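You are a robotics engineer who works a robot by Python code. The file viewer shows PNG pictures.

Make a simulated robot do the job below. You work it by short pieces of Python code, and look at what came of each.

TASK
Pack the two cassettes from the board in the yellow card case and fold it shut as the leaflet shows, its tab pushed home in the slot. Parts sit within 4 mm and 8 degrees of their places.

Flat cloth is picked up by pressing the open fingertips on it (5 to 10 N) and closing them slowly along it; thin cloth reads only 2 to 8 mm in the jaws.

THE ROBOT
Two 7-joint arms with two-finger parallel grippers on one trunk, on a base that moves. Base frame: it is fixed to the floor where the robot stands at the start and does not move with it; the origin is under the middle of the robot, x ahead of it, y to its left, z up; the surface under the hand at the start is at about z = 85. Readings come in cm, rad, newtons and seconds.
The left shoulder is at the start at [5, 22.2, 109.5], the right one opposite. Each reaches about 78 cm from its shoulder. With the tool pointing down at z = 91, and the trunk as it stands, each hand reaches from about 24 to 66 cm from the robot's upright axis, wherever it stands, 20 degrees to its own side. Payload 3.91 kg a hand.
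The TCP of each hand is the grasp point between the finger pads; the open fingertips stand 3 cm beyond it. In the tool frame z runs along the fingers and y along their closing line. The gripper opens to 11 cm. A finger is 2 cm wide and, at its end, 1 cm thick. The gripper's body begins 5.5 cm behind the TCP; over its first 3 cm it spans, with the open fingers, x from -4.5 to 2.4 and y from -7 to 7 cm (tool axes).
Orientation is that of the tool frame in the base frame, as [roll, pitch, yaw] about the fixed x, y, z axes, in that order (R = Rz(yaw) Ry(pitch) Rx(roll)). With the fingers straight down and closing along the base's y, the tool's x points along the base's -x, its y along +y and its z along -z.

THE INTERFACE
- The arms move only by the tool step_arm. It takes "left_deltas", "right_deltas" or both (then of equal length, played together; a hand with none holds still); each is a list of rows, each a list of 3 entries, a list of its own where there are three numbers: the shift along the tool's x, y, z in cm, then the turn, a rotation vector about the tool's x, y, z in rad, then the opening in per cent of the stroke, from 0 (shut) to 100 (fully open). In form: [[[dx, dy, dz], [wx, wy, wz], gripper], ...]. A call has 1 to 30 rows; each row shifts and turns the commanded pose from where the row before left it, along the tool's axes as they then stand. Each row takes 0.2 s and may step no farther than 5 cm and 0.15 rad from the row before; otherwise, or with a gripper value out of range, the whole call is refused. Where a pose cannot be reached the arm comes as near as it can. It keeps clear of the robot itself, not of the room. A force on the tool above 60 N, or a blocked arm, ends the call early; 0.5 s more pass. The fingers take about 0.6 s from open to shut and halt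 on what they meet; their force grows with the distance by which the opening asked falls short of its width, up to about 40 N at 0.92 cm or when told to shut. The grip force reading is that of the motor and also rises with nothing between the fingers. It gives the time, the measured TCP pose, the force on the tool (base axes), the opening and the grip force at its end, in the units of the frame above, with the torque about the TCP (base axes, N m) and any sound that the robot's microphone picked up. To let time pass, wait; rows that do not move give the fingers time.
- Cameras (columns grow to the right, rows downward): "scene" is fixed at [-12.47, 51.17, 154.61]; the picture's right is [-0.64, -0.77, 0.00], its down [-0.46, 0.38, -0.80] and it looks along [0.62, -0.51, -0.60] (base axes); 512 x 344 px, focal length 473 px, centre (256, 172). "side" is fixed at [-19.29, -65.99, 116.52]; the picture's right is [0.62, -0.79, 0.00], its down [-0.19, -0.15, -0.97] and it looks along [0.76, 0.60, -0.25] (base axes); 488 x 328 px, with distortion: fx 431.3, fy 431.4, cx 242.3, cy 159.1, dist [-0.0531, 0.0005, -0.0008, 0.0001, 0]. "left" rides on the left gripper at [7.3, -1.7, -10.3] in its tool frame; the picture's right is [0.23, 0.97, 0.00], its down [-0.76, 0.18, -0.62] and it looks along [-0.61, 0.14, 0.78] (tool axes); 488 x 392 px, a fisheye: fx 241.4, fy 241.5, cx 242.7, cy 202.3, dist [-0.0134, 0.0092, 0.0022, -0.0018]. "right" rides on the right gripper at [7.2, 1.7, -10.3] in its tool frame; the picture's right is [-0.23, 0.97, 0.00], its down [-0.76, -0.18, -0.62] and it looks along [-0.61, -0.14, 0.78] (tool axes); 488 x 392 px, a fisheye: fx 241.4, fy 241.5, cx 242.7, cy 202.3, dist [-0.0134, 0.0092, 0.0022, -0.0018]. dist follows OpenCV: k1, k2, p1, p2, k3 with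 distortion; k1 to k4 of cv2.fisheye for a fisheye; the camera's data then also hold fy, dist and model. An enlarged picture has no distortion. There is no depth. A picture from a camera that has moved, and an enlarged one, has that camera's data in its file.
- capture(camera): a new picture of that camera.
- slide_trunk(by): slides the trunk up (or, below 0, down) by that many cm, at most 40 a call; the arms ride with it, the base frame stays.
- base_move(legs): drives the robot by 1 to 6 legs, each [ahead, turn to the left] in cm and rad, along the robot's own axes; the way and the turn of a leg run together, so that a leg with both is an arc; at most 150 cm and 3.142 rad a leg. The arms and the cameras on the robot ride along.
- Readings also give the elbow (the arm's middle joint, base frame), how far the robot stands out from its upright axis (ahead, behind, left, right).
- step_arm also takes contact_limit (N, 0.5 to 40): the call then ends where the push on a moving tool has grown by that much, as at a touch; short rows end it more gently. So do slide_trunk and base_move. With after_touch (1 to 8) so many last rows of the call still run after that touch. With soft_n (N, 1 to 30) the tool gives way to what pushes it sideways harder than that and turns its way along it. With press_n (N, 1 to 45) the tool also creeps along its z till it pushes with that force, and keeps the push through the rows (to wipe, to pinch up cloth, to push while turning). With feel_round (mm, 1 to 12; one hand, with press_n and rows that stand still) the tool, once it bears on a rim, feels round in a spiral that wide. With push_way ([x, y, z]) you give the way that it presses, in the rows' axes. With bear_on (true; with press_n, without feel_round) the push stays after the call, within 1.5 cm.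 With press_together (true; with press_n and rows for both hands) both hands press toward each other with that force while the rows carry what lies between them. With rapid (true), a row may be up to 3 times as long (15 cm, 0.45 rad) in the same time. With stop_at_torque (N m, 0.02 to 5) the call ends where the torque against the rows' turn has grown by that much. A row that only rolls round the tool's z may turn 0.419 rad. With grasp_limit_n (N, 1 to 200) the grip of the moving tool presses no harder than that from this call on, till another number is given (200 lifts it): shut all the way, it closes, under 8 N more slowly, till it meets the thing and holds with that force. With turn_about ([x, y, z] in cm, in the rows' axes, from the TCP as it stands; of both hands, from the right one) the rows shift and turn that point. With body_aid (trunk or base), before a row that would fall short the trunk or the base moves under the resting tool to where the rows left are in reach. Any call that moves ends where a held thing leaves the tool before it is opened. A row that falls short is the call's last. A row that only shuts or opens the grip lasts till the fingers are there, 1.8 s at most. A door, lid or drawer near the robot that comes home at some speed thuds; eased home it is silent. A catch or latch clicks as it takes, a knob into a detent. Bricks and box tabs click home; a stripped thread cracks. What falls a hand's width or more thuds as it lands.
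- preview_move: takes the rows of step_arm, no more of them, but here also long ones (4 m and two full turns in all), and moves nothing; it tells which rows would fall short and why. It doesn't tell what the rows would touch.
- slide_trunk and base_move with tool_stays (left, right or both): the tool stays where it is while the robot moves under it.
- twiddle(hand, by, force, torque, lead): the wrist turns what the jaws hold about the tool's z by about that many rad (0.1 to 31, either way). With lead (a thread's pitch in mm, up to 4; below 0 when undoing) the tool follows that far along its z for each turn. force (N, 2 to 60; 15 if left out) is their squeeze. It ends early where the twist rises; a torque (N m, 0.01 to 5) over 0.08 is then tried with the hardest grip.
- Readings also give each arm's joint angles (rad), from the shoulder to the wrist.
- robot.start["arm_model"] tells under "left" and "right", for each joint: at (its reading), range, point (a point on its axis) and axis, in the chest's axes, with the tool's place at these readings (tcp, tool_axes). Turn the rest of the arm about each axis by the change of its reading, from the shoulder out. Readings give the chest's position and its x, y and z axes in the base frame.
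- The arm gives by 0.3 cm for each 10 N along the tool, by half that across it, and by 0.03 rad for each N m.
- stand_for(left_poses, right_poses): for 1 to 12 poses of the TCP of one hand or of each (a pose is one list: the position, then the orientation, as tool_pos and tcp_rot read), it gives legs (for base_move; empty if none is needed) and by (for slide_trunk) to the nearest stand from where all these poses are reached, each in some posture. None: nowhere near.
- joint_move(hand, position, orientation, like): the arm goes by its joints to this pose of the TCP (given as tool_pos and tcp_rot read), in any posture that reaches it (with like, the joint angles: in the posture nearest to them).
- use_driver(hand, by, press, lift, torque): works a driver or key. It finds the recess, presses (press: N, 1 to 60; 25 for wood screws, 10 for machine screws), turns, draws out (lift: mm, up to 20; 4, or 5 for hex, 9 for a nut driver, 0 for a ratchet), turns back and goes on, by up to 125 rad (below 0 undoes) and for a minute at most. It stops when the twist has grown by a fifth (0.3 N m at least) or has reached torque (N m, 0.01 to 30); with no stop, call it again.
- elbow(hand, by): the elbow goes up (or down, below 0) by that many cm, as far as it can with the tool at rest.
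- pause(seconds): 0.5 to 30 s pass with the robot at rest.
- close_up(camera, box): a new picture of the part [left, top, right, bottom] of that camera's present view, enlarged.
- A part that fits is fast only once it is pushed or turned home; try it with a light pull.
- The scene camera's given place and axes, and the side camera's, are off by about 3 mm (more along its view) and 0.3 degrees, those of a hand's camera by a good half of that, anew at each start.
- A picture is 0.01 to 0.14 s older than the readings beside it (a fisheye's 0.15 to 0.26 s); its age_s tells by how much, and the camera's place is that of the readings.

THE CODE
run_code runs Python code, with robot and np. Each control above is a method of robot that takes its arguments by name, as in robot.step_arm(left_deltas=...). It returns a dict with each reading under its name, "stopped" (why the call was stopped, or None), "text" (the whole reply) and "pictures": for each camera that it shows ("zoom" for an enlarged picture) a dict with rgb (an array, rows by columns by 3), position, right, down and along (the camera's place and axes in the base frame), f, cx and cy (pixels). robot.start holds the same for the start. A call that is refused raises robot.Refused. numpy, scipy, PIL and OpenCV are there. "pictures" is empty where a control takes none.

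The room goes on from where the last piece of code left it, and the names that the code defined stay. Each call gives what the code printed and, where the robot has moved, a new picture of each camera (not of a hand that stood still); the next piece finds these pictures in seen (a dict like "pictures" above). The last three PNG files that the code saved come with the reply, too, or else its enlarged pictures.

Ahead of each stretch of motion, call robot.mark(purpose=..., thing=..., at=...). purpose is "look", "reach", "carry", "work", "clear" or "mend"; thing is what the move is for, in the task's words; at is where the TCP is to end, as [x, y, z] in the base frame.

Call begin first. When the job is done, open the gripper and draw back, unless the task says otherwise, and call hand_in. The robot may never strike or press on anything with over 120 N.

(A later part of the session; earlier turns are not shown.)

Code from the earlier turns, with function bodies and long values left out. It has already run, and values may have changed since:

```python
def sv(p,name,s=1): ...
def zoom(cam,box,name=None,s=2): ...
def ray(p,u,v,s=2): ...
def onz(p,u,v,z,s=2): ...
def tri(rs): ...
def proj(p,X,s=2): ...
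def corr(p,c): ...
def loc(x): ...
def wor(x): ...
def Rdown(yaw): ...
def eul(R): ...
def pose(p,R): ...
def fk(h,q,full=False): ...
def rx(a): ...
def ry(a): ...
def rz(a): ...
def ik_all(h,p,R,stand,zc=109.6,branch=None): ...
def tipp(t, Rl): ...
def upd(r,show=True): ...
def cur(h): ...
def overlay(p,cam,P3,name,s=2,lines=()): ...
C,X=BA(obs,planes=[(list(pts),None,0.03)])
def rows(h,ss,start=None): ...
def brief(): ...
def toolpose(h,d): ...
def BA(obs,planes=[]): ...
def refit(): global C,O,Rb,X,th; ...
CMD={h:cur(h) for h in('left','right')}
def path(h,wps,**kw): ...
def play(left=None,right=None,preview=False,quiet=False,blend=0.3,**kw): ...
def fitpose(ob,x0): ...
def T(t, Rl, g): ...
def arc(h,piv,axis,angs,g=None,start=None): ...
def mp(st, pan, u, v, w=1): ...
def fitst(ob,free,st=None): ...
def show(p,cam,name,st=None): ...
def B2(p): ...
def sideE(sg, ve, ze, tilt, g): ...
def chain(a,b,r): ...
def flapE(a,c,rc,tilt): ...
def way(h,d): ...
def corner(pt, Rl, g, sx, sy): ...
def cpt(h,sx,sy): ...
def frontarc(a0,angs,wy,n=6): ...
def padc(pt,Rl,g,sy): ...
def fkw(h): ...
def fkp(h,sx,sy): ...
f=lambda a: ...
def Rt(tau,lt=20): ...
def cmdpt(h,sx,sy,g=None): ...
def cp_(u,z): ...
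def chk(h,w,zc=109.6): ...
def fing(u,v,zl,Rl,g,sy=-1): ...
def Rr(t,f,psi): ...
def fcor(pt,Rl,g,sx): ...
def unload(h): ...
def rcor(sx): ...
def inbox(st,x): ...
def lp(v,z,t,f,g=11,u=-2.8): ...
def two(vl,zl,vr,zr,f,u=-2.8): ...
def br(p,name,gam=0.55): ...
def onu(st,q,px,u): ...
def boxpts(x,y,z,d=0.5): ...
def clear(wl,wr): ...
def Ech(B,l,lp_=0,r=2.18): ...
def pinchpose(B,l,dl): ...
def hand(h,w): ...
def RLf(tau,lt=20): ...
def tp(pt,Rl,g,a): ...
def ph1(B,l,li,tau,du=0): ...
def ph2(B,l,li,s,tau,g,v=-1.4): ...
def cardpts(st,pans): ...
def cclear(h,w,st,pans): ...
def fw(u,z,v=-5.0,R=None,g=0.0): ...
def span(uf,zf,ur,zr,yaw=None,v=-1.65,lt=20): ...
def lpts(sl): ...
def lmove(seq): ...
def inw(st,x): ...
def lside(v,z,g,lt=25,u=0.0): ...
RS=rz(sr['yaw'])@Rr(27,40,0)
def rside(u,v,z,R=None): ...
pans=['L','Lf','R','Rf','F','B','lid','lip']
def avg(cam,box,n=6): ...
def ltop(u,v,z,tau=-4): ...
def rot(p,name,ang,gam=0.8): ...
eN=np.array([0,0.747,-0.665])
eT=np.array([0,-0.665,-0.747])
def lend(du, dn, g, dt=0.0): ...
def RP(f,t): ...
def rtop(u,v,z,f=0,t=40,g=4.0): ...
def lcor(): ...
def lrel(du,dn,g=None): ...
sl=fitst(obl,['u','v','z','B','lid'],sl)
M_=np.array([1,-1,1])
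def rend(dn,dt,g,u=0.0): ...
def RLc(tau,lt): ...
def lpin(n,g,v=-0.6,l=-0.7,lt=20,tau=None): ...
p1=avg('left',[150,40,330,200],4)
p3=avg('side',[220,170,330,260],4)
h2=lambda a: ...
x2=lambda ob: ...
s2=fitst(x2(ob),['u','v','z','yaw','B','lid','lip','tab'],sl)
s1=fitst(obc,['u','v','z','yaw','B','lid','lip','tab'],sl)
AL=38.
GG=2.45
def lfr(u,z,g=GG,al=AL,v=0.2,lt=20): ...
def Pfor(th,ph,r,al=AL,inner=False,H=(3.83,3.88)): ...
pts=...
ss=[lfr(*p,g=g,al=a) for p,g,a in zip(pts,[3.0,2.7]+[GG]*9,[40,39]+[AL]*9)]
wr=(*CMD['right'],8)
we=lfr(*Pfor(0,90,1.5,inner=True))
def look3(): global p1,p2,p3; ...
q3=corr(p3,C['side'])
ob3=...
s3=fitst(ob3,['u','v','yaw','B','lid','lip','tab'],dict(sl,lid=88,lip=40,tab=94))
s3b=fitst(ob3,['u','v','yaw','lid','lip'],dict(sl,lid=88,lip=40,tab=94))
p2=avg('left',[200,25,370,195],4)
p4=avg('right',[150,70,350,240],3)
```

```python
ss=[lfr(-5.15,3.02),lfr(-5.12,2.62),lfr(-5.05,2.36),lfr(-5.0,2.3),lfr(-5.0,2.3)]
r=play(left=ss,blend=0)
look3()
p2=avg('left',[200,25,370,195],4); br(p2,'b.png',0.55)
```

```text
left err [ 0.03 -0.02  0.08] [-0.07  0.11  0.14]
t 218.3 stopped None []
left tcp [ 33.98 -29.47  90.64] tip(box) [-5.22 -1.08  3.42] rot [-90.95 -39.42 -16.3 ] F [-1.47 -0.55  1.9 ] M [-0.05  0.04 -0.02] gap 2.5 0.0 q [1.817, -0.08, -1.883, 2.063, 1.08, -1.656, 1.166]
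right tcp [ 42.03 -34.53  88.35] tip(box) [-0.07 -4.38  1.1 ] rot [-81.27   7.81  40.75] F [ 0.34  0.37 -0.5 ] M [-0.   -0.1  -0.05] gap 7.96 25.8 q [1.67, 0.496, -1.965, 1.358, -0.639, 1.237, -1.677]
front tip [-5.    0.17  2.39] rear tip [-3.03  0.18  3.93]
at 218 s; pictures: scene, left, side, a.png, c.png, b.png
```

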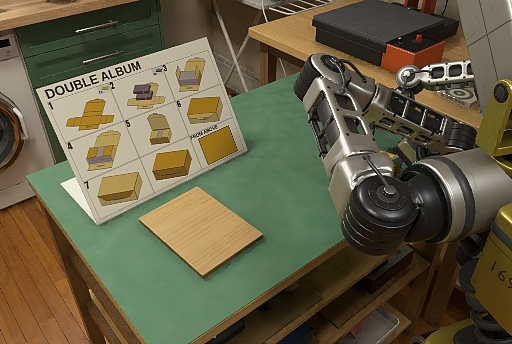

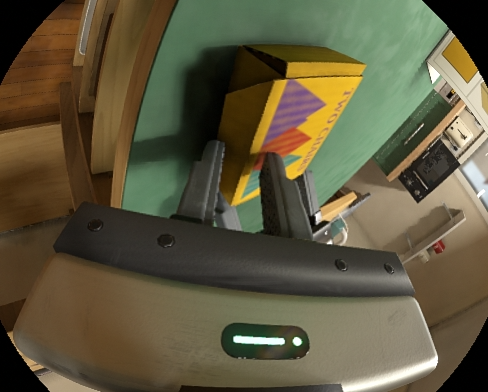

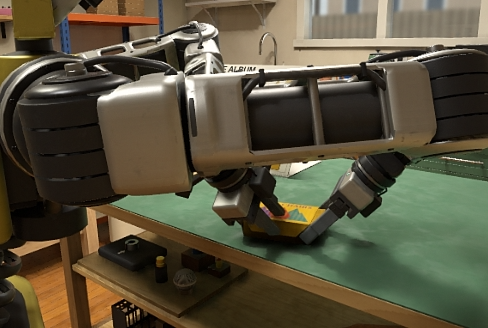

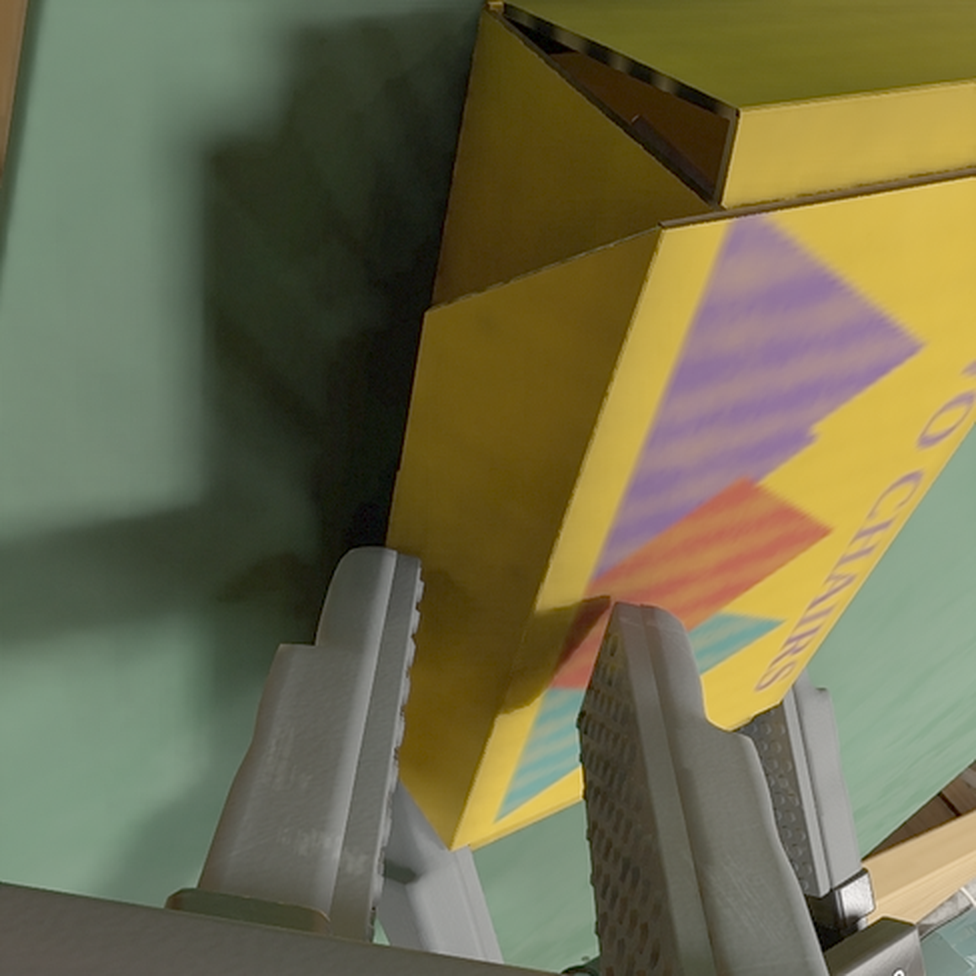

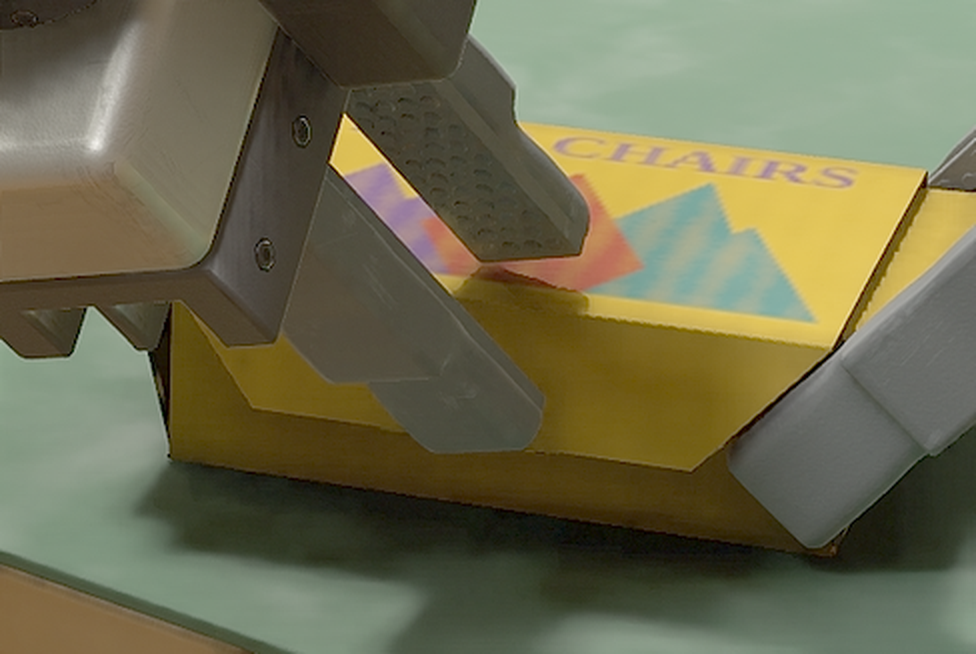

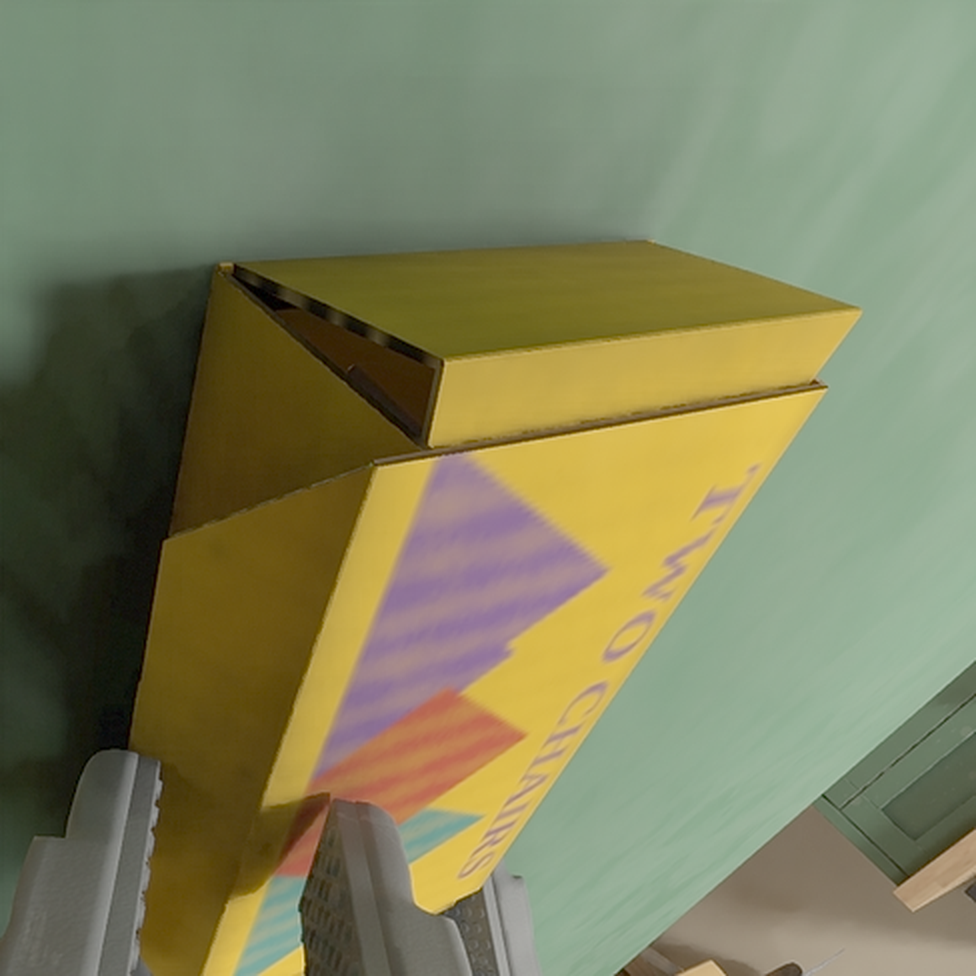

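```python
def rep(s): print([inbox(s,wor(mp(s,*m)))[[0,2]]-[0,s['z']] for m in [('lid',7.9,0,0),('lid',16.02,0,0),('lip',18.2,0,0),('tab',19.1,0,0),('F',-5.24,0,-1),('F',-5.73,0,-1)]])
q2=corr(p2,C['left'])
ob2=[(q2,('F',-3.85,5.75,-1),(217,266)),(q2,('F',-7.7,5.75,-1),(426,445)),(q2,('lid',16.06,5.75,-1),(373,464)),(q2,('lip',18.2,3.73,-1),(163,541)),(q2,('lid',7.85,5.75,-1),(829,389)),(q2,('L',-3.75,9.45,-1),(443,361)),(q2,('L',3.75,9.45,-1),(862,310)),(q2,('L',3.75,5.7,-1),(648,240)),(q2,('L',-3.75,5.7,-1),(234,263))]
s2=fitst(ob2,['u','v','z','yaw','L','F','B','lid','lip'],dict(s3,lip=60)); rep(s2)
q3=corr(p3,C['side'])
ob3=[(q3,('lid',16.02,-5.72,-1),(832,349)),(q3,('lip',18.2,-3.73,-1),(691,471)),(q3,('lip',18.2,3.73,-1),(251,408)),(q3,('F',-3.9,5.75,-1),(169,459)),(q3,('F',-3.9,-5.75,-1),(836,555)),(q3,('lid',7.9,-5.75,-1),(925,169))]
s3=fitst(ob3,['u','v','yaw','B','lid','lip'],dict(s3,lip=60)); rep(s3)
p4=avg('right',[120,70,350,240],3); br(p4,'a.png',0.55)
p5=avg('side',[250,215,310,250],6); br(p5,'b.png',0.35)
```

```text
{'u': -0.93, 'v': 0.43, 'z': -0.09, 'yaw': 12.36, 'L': 78.8, 'F': 92.62, 'B': 95.13, 'lid': 86.37, 'lip': 64.49} res [  1.  -1.   2.   7.  -2.   2.  -0.  -0.   3.   2.   7.   1.  -5.  -1. -10.  -6.   0.  -6.]
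[array([3.54, 3.98]), array([-4.58,  3.77]), array([-5.46,  1.78]), array([-4.61,  1.49]), array([-3.91,  1.34]), array([-3.89,  1.83])]
{'u': -1.4, 'v': 0.23, 'yaw': 11.71, 'B': 98.96, 'lid': 81.43, 'lip': 73.63} res [-1. -3.  3.  1. -1.  1. -2. -2. -0.  0.  1.  0.]
[array([3.28, 3.95]), array([-4.84,  3.89]), array([-5.44,  1.79]), array([-4.56,  1.63]), array([-3.95,  1.34]), array([-3.94,  1.83])]
at 218 s; pictures: a.png, b.png
```

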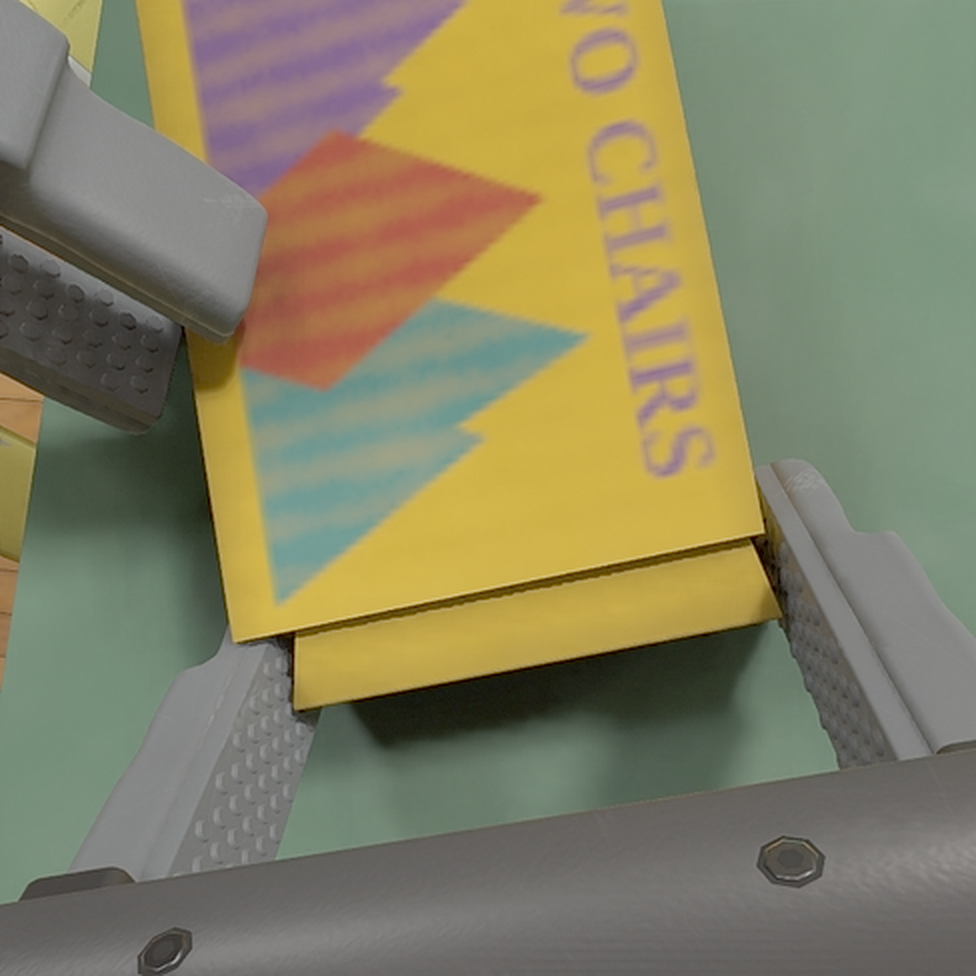

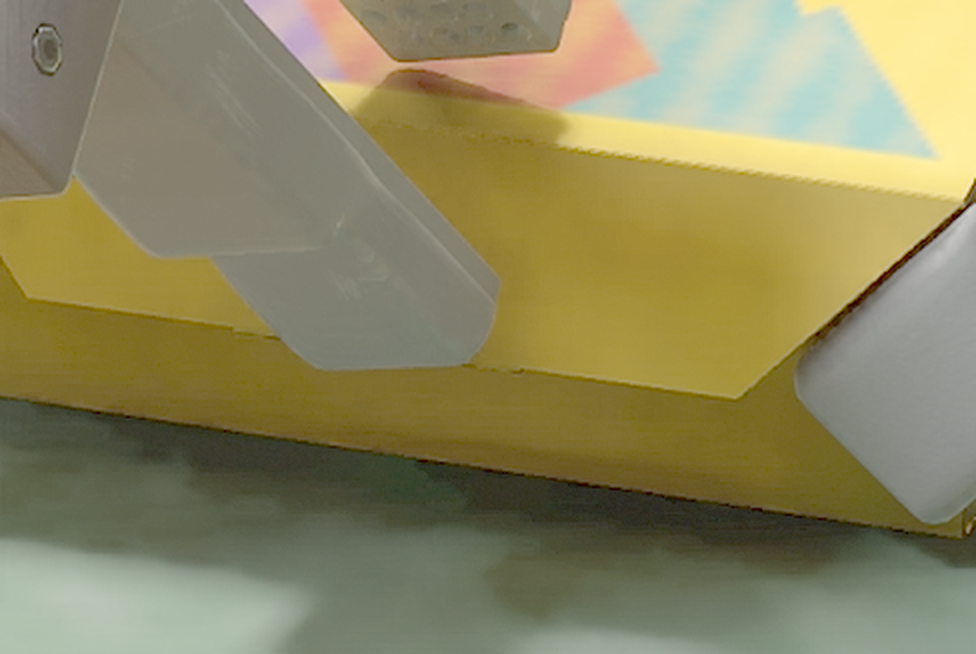

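```python
ssl=[lfr(-4.8,2.28),lfr(-4.6,2.26),lfr(-4.45,2.25),lfr(-4.42,2.25),lfr(-4.42,2.25)]
ssr=[(*CMD['right'],g) for g in (7.3,7.3,7.75,7.75,7.75)]
robot.mark(purpose='work',thing='tab of the card case',at=[float(x) for x in lfr(-4.0,2.25)[0]])
r=play(left=ssl,right=ssr,blend=0)
print('front tip',inbox(sl,wor(cpt('left',0.95,-1))),'rear tip',inbox(sl,wor(cpt('left',0.95,1))))
p2=avg('left',[200,25,370,195],4); br(p2,'a.png',0.55)
p4=avg('right',[120,70,350,240],3); br(p4,'b.png',0.55)
p3=avg('side',[230,190,320,255],6); br(p3,'c.png',0.4)
```

```text
left err [-0.13  0.09  0.07] [ 0.09  0.18 -0.05]
right err [0.27 0.15 0.08] [ 0.06  0.22 -0.14]
t 219.4 stopped None []
left tcp [ 34.36 -29.2   90.58] tip(box) [-4.81 -0.85  3.35] rot [-91.16 -39.31 -16.27] F [-2.82 -1.    2.7 ] M [-0.04  0.02  0.  ] gap 2.49 0.9 q [1.817, -0.066, -1.888, 2.066, 1.073, -1.648, 1.155]
right tcp [ 42.23 -34.56  88.36] tip(box) [ 0.14 -4.41  1.12] rot [-81.77   7.56  41.26] F [ 1.98 -0.31  0.4 ] M [ 0.01 -0.1  -0.11] gap 7.99 10.4 q [1.665, 0.496, -1.963, 1.353, -0.634, 1.239, -1.677]
front tip [-4.55  0.32  2.33] rear tip [-2.59  0.32  3.86]
at 219 s; pictures: scene, left, side, a.png, b.png, c.png
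```

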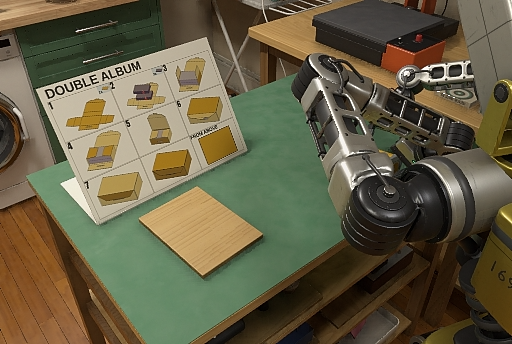

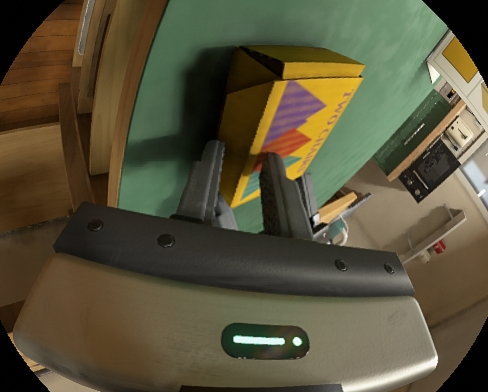

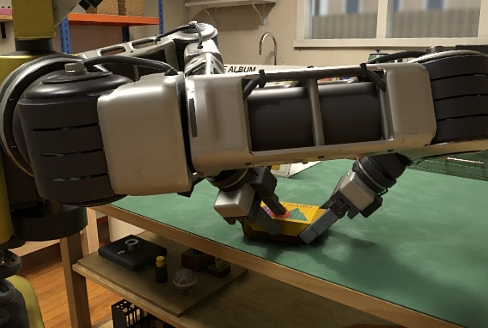

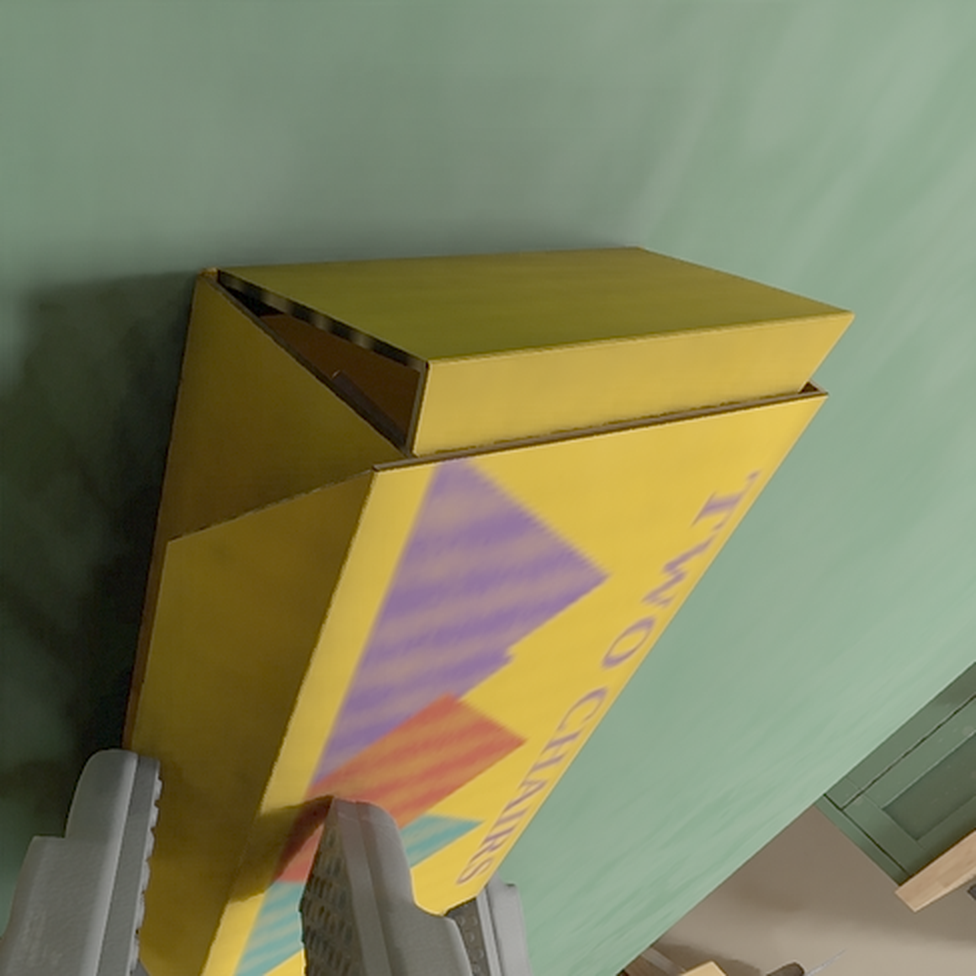

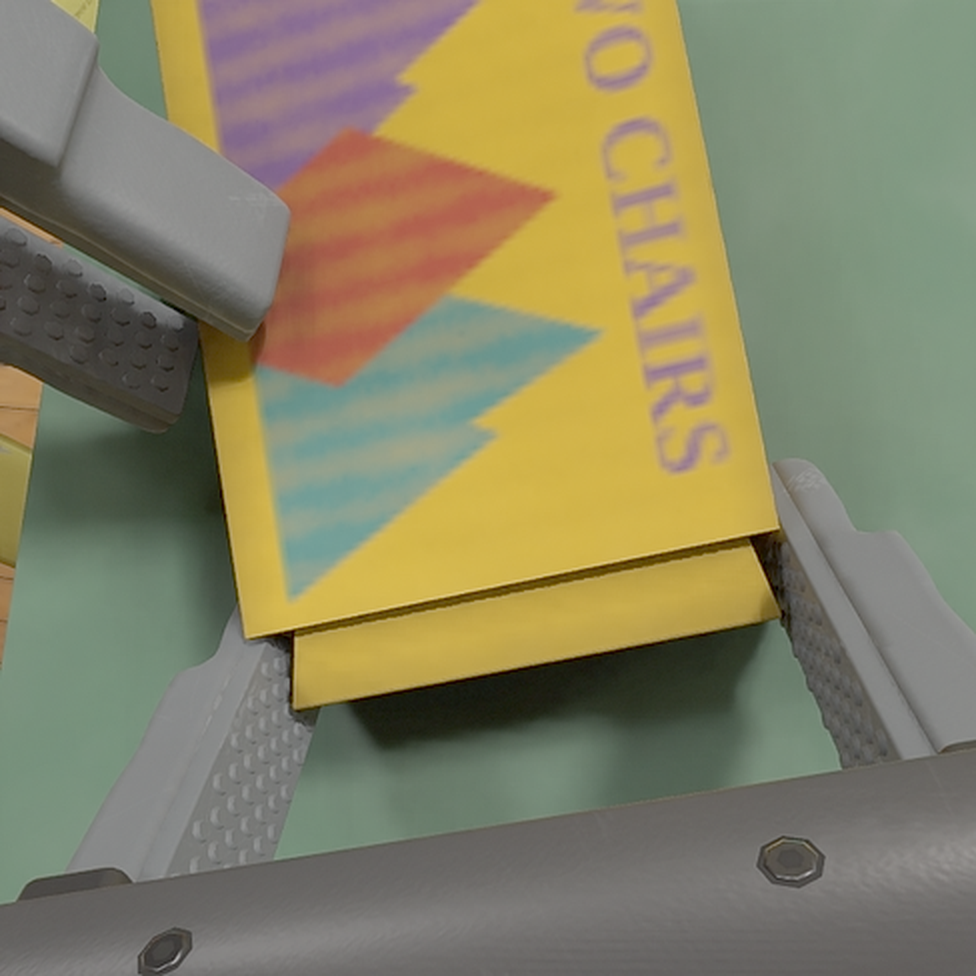

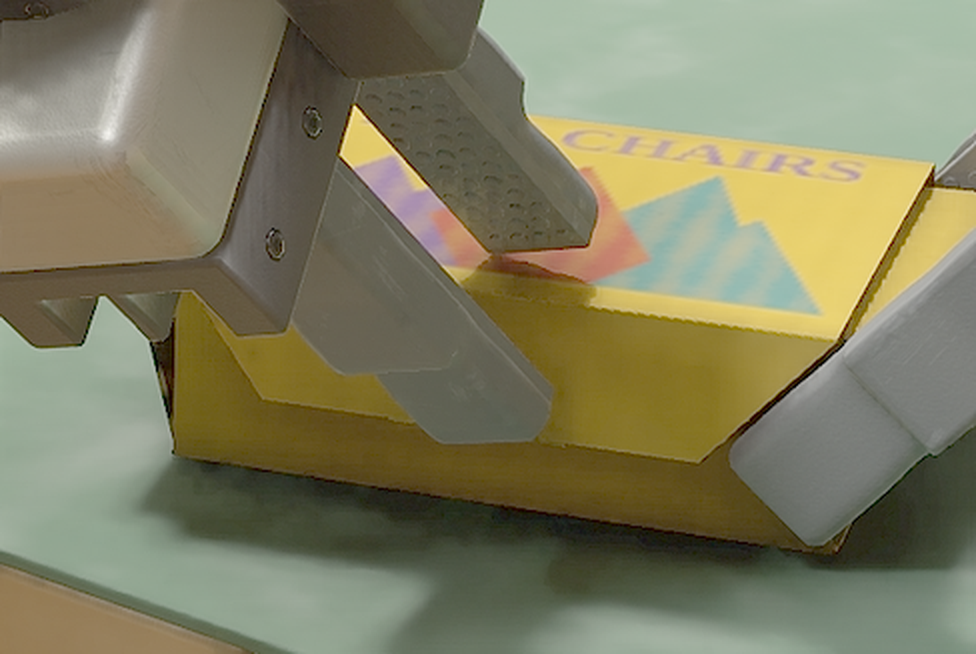

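```python
q2=corr(p2,C['left'])
ob2=[(q2,('F',-3.85,5.75,-1),(201,271)),(q2,('F',-7.7,5.75,-1),(409,456)),(q2,('lid',16.06,5.75,-1),(374,470)),(q2,('lip',18.2,3.73,-1),(168,542)),(q2,('lid',7.85,5.75,-1),(829,394)),(q2,('L',-3.75,9.45,-1),(429,363)),(q2,('L',3.8,9.45,-1),(854,313)),(q2,('L',3.8,5.7,-1),(637,247)),(q2,('L',-3.8,5.7,-1),(218,268))]
s2=fitst(ob2,['u','v','z','yaw','L','F','B','lid','lip'],s2); rep(s2)
ssl=[lfr(-4.25,2.24),lfr(-4.08,2.24),lfr(-3.93,2.24),lfr(-3.93,2.24),lfr(-3.93,2.24)]
r=play(left=ssl,blend=0)
print('front tip',inbox(sl,wor(cpt('left',0.95,-1))),'rear tip',inbox(sl,wor(cpt('left',0.95,1))))
p2=avg('left',[200,25,370,195],4); br(p2,'a.png',0.5)
p4=avg('left',[195,90,265,160],6); br(p4,'b.png',0.35)
p3=avg('side',[250,215,310,250],6); br(p3,'c.png',0.35)
```

```text
{'u': -0.77, 'v': 0.43, 'z': -0.02, 'yaw': 12.07, 'L': 77.94, 'F': 92.17, 'B': 91.64, 'lid': 89.99, 'lip': 66.27} res [ 2.  0.  1.  5. -1.  1. -0. -0.  2.  3.  6.  1. -4. -2. -8. -7. -2. -4.]
[array([3.79, 3.99]), array([-4.33,  3.76]), array([-5.15,  1.74]), array([-4.29,  1.48]), array([-3.92,  1.34]), array([-3.91,  1.83])]
left err [-0.11  0.15  0.1 ] [ 0.09  0.23 -0.01]
t 220.9 stopped None []
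left tcp [ 34.84 -28.99  90.6 ] tip(box) [-4.32 -0.69  3.37] rot [-91.09 -39.27 -16.22] F [-2.5   1.07  3.7 ] M [-0.01  0.03  0.07] gap 2.51 1.1 q [1.819, -0.049, -1.892, 2.068, 1.068, -1.639, 1.143]
right tcp [ 42.26 -34.6   88.38] tip(box) [ 0.16 -4.45  1.14] rot [-81.97   7.59  41.2 ] F [ 4.29 -0.36 -0.1 ] M [ 0.01  0.03 -0.16] gap 8.04 11.3 q [1.667, 0.494, -1.963, 1.349, -0.634, 1.241, -1.674]
front tip [-4.04  0.38  2.35] rear tip [-2.06  0.37  3.88]
at 221 s; pictures: scene, left, side, a.png, b.png, c.png
```

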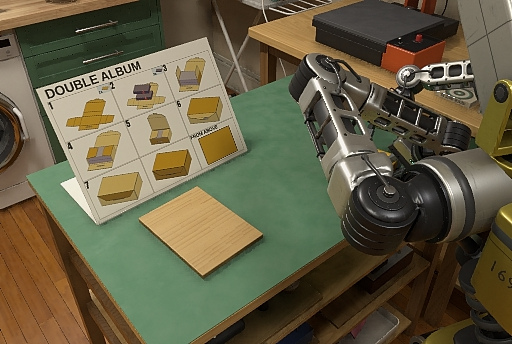

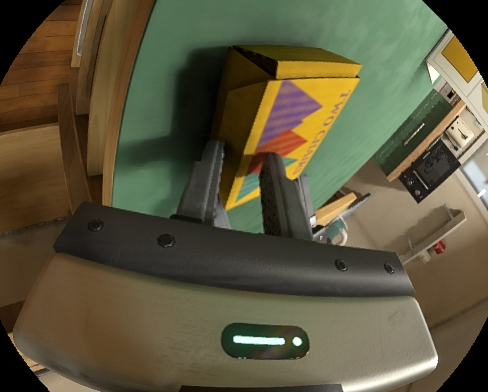

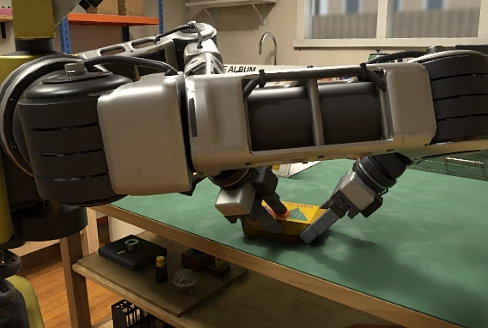

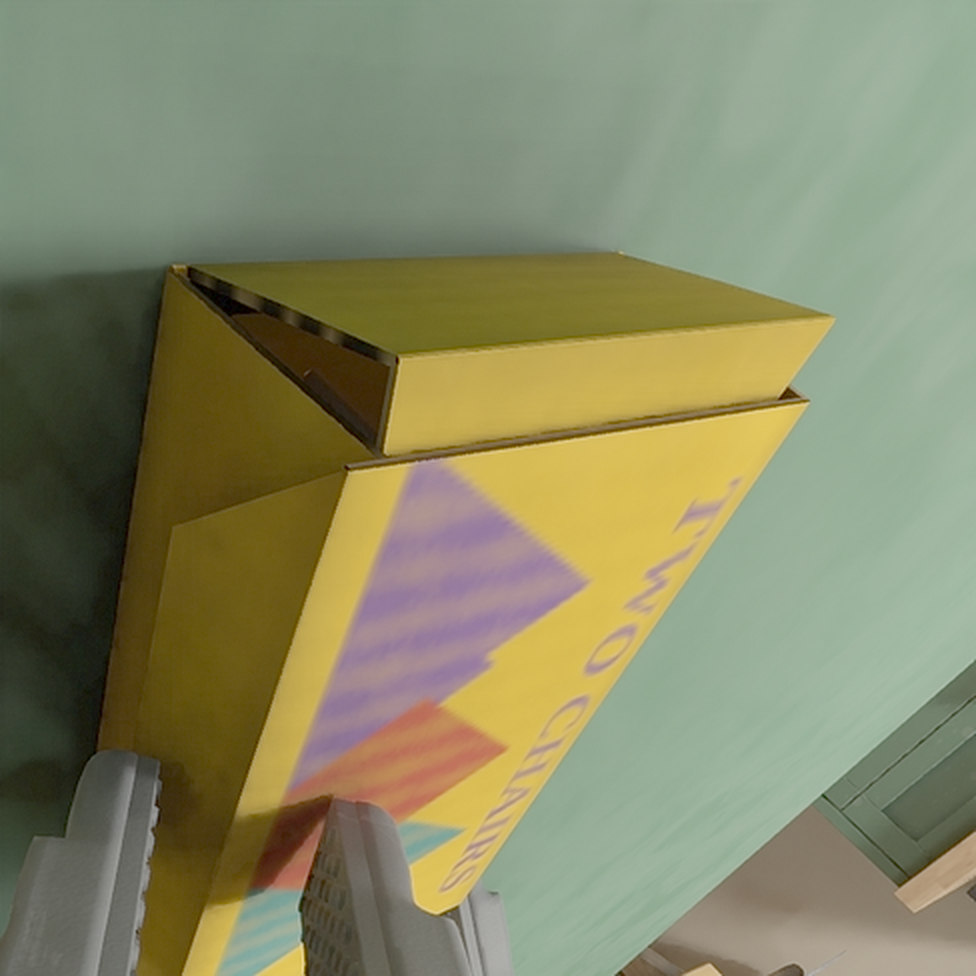

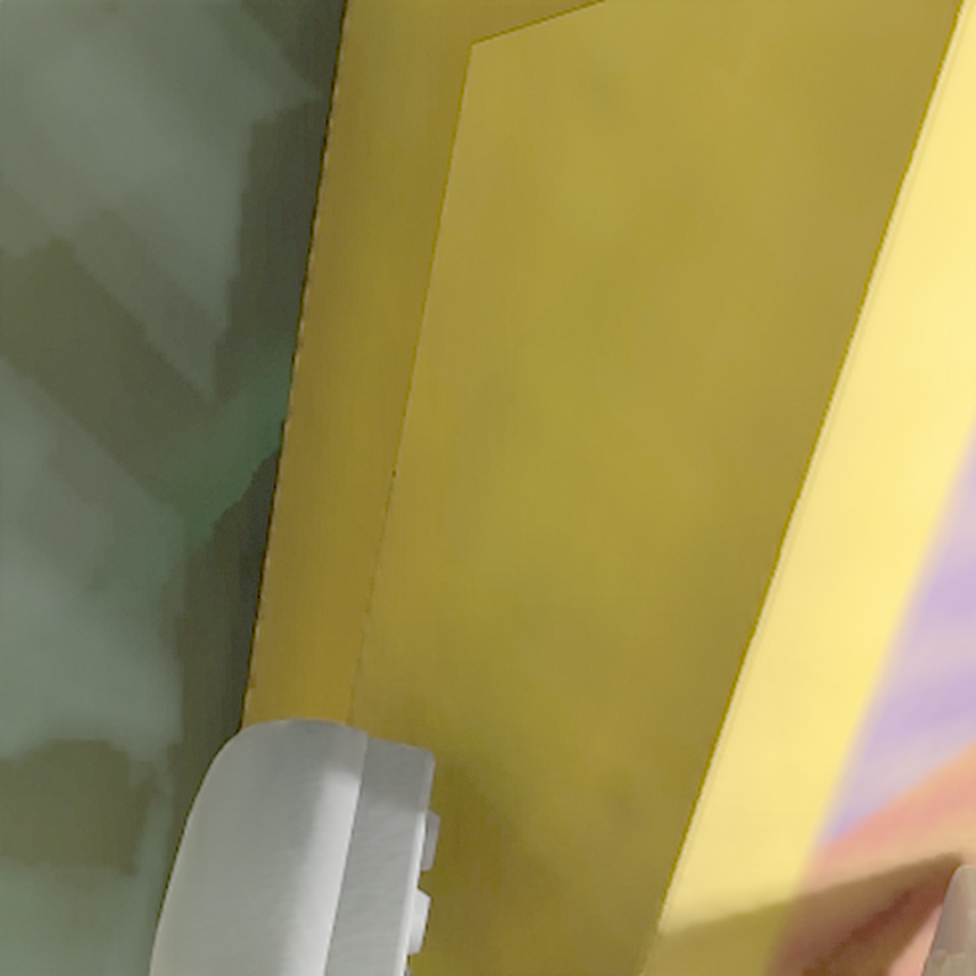

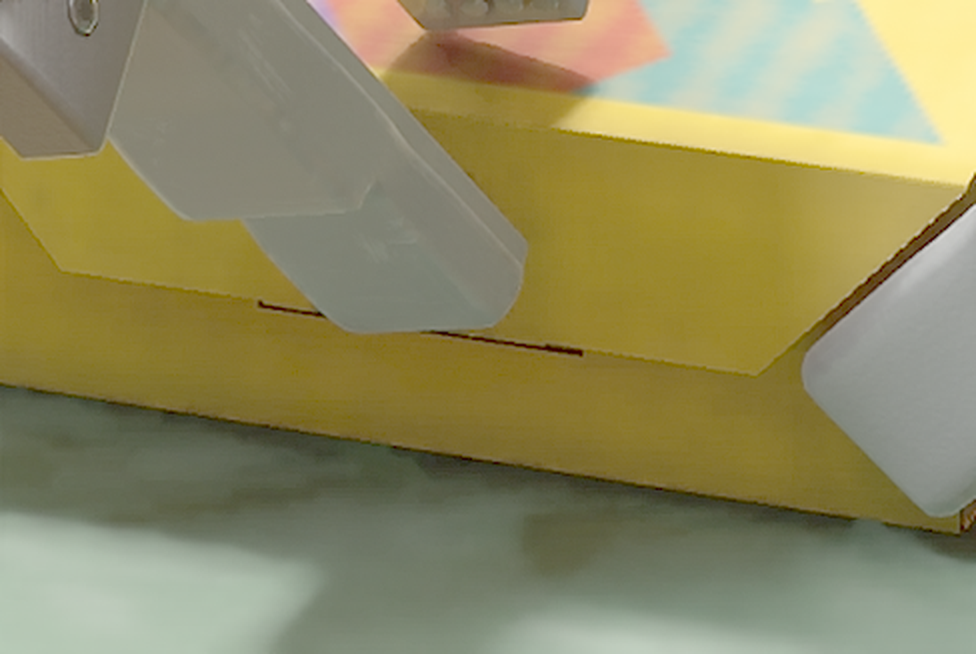

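```python
q2=corr(p2,C['left'])
ob2=[(q2,('F',-3.85,5.75,-1),(170,267)),(q2,('F',-7.7,5.75,-1),(379,455)),(q2,('lid',16.06,5.75,-1),(346,470)),(q2,('lip',18.2,3.73,-1),(173,526)),(q2,('lid',7.85,5.75,-1),(810,401)),(q2,('L',-3.75,9.45,-1),(400,358)),(q2,('L',3.8,9.45,-1),(836,317)),(q2,('L',3.8,5.7,-1),(617,252)),(q2,('L',-3.8,5.7,-1),(188,265))]
s2=fitst(ob2,['u','v','z','yaw','L','F','B','lid','lip'],s2); rep(s2)
ssl=[lfr(-3.78,2.23),lfr(-3.63,2.23),lfr(-3.48,2.23),lfr(-3.48,2.23),lfr(-3.48,2.23)]
r=play(left=ssl,blend=0)
print('front tip',inbox(sl,wor(cpt('left',0.95,-1))),'rear tip',inbox(sl,wor(cpt('left',0.95,1))))
p2=avg('left',[200,25,370,195],4); br(p2,'a.png',0.5)
p4=avg('left',[195,90,265,160],6); br(p4,'b.png',0.35)
p3=avg('side',[250,215,310,250],6); br(p3,'c.png',0.35)
```

```text
{'u': -0.65, 'v': 0.35, 'z': -0.2, 'yaw': 11.2, 'L': 77.64, 'F': 92.08, 'B': 91.35, 'lid': 90.16, 'lip': 82.84} res [ 3.  0.  1.  6. -1.  1.  0.  1.  3.  3.  5.  0. -5. -1. -7. -7. -2. -5.]
[array([3.81, 3.99]), array([-4.31,  3.78]), array([-4.53,  1.61]), array([-3.63,  1.61]), array([-3.93,  1.34]), array([-3.91,  1.83])]
left err [-0.18  0.02  0.12] [ 0.01  0.5  -0.26]
t 222.0 stopped None ['heard: click']
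left tcp [ 35.21 -28.99  90.61] tip(box) [-3.96 -0.74  3.37] rot [-91.3  -38.94 -16.4 ] F [-6.18  1.47  5.  ] M [0.04 0.08 0.05] gap 2.45 1.7 q [1.819, -0.033, -1.892, 2.07, 1.065, -1.627, 1.131]
right tcp [ 42.27 -34.61  88.38] tip(box) [ 0.18 -4.46  1.14] rot [-82.02   7.49  41.21] F [ 4.15 -0.65  0.  ] M [ 0.01  0.02 -0.2 ] gap 8.05 11.0 q [1.667, 0.494, -1.963, 1.349, -0.634, 1.241, -1.674]
front tip [-3.68  0.26  2.37] rear tip [-1.74  0.25  3.86]
at 222 s; pictures: scene, left, side, a.png, b.png, c.png
```

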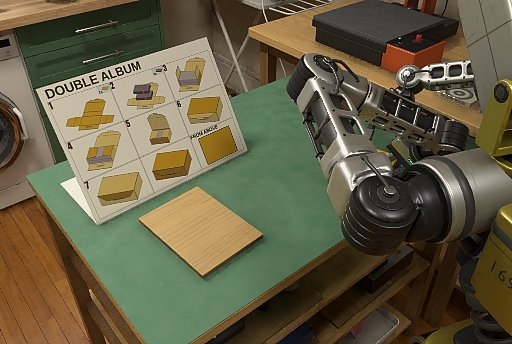

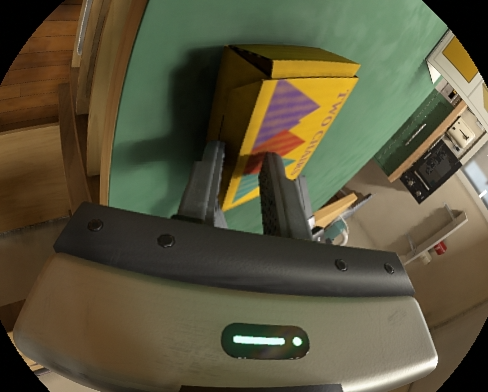

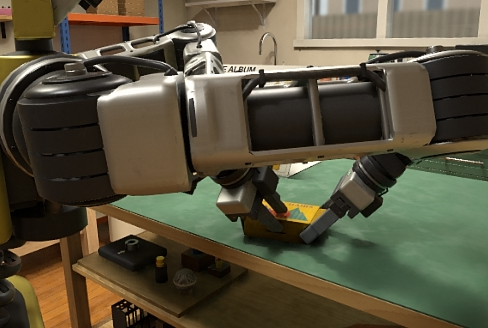

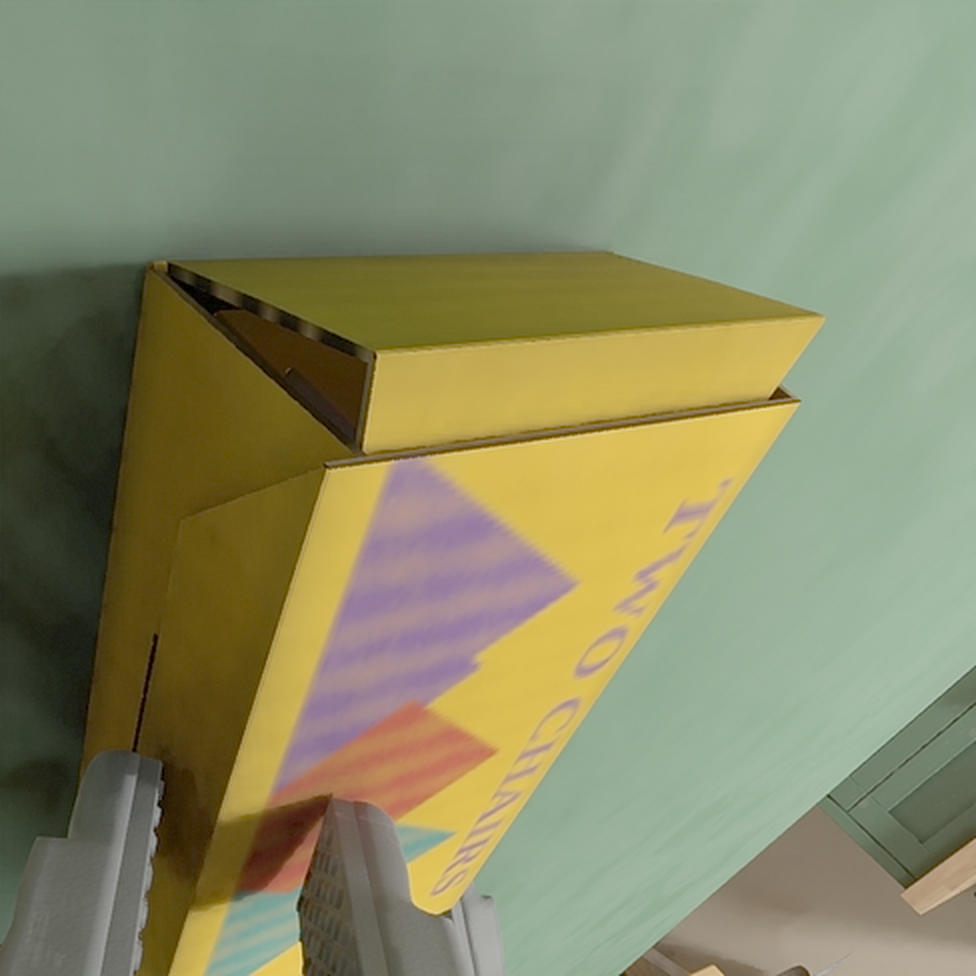

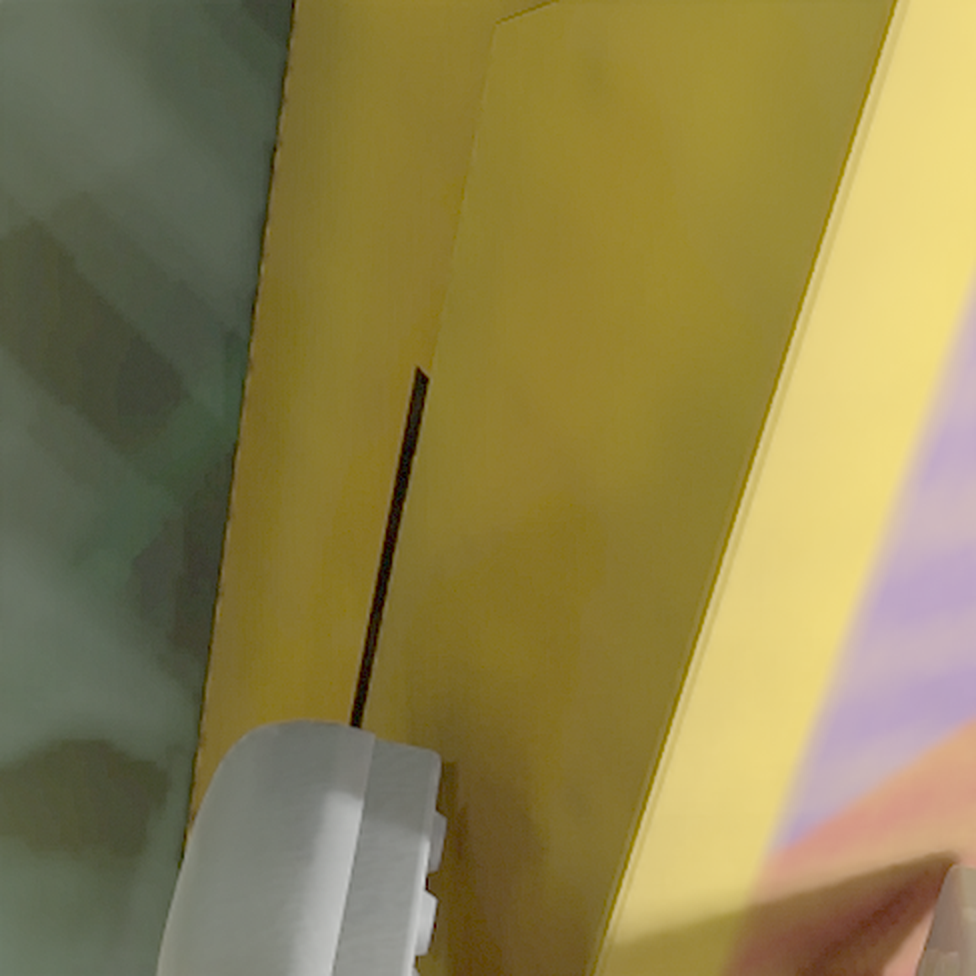

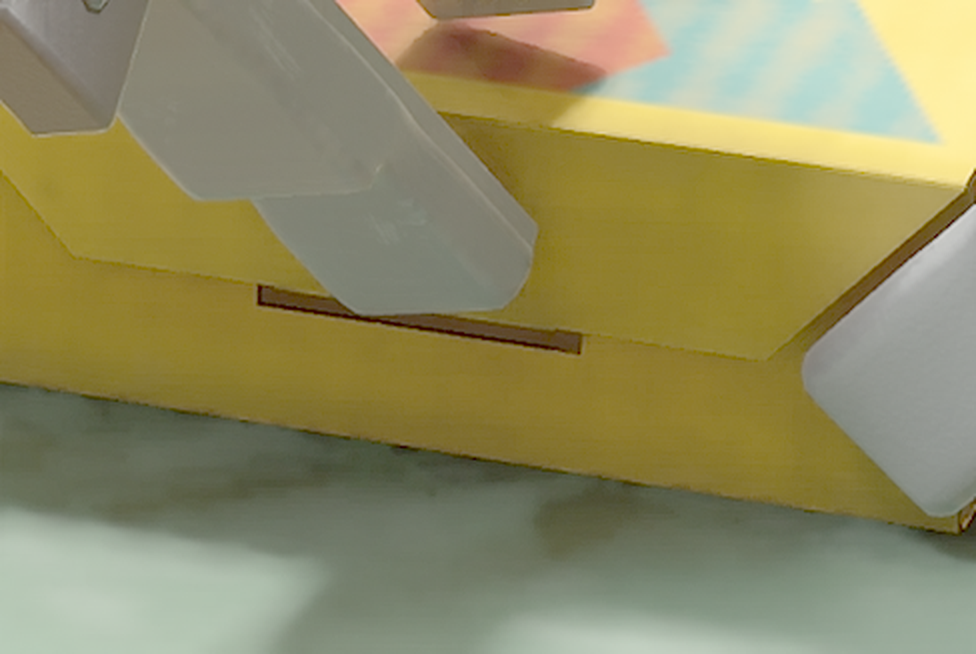

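```python
q2=corr(p2,C['left'])
ob2=[(q2,('F',-3.85,5.75,-1),(149,263)),(q2,('F',-7.7,5.75,-1),(358,453)),(q2,('lid',16.06,5.75,-1),(325,467)),(q2,('lip',18.2,3.73,-1),(181,518)),(q2,('lid',7.85,5.75,-1),(801,402)),(q2,('L',-3.75,9.45,-1),(378,353)),(q2,('L',3.8,9.45,-1),(825,317)),(q2,('L',3.8,5.7,-1),(605,251)),(q2,('L',-3.8,5.7,-1),(167,261)),(q2,('F',-5.24,1.74,-1),(154,633))]
s2=fitst(ob2,['u','v','z','yaw','L','F','B','lid','lip'],s2); rep(s2)
p5=avg('side',[256,218,294,244],10); br(p5,'a.png',0.33)
p3=avg('side',[230,190,330,257],6); br(p3,'b.png',0.45)
p4=avg('right',[120,70,350,240],3); br(p4,'c.png',0.55)
print(RS); print(eN,eT,M_,pans)
```

```text
{'u': -0.78, 'v': 0.46, 'z': -0.05, 'yaw': 10.72, 'L': 77.54, 'F': 92.01, 'B': 90.73, 'lid': 90.82, 'lip': 93.35} res [ 2. -1. -1.  5. -1. -0.  0.  1.  3.  4.  5. -0. -5. -1. -7. -6. -3. -7.  6.  3.]
[array([3.85, 3.99]), array([-4.27,  3.77]), array([-4.08,  1.6 ]), array([-3.2 ,  1.76]), array([-3.93,  1.34]), array([-3.91,  1.83])]
[[-0.81 -0.17  0.56]
 [ 0.14  0.87  0.46]
 [-0.57  0.45 -0.68]]
[ 0.    0.75 -0.67] [ 0.   -0.67 -0.75] [ 1 -1  1] ['L', 'Lf', 'R', 'Rf', 'F', 'B', 'lid', 'lip']
at 222 s; pictures: a.png, b.png, c.png
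```

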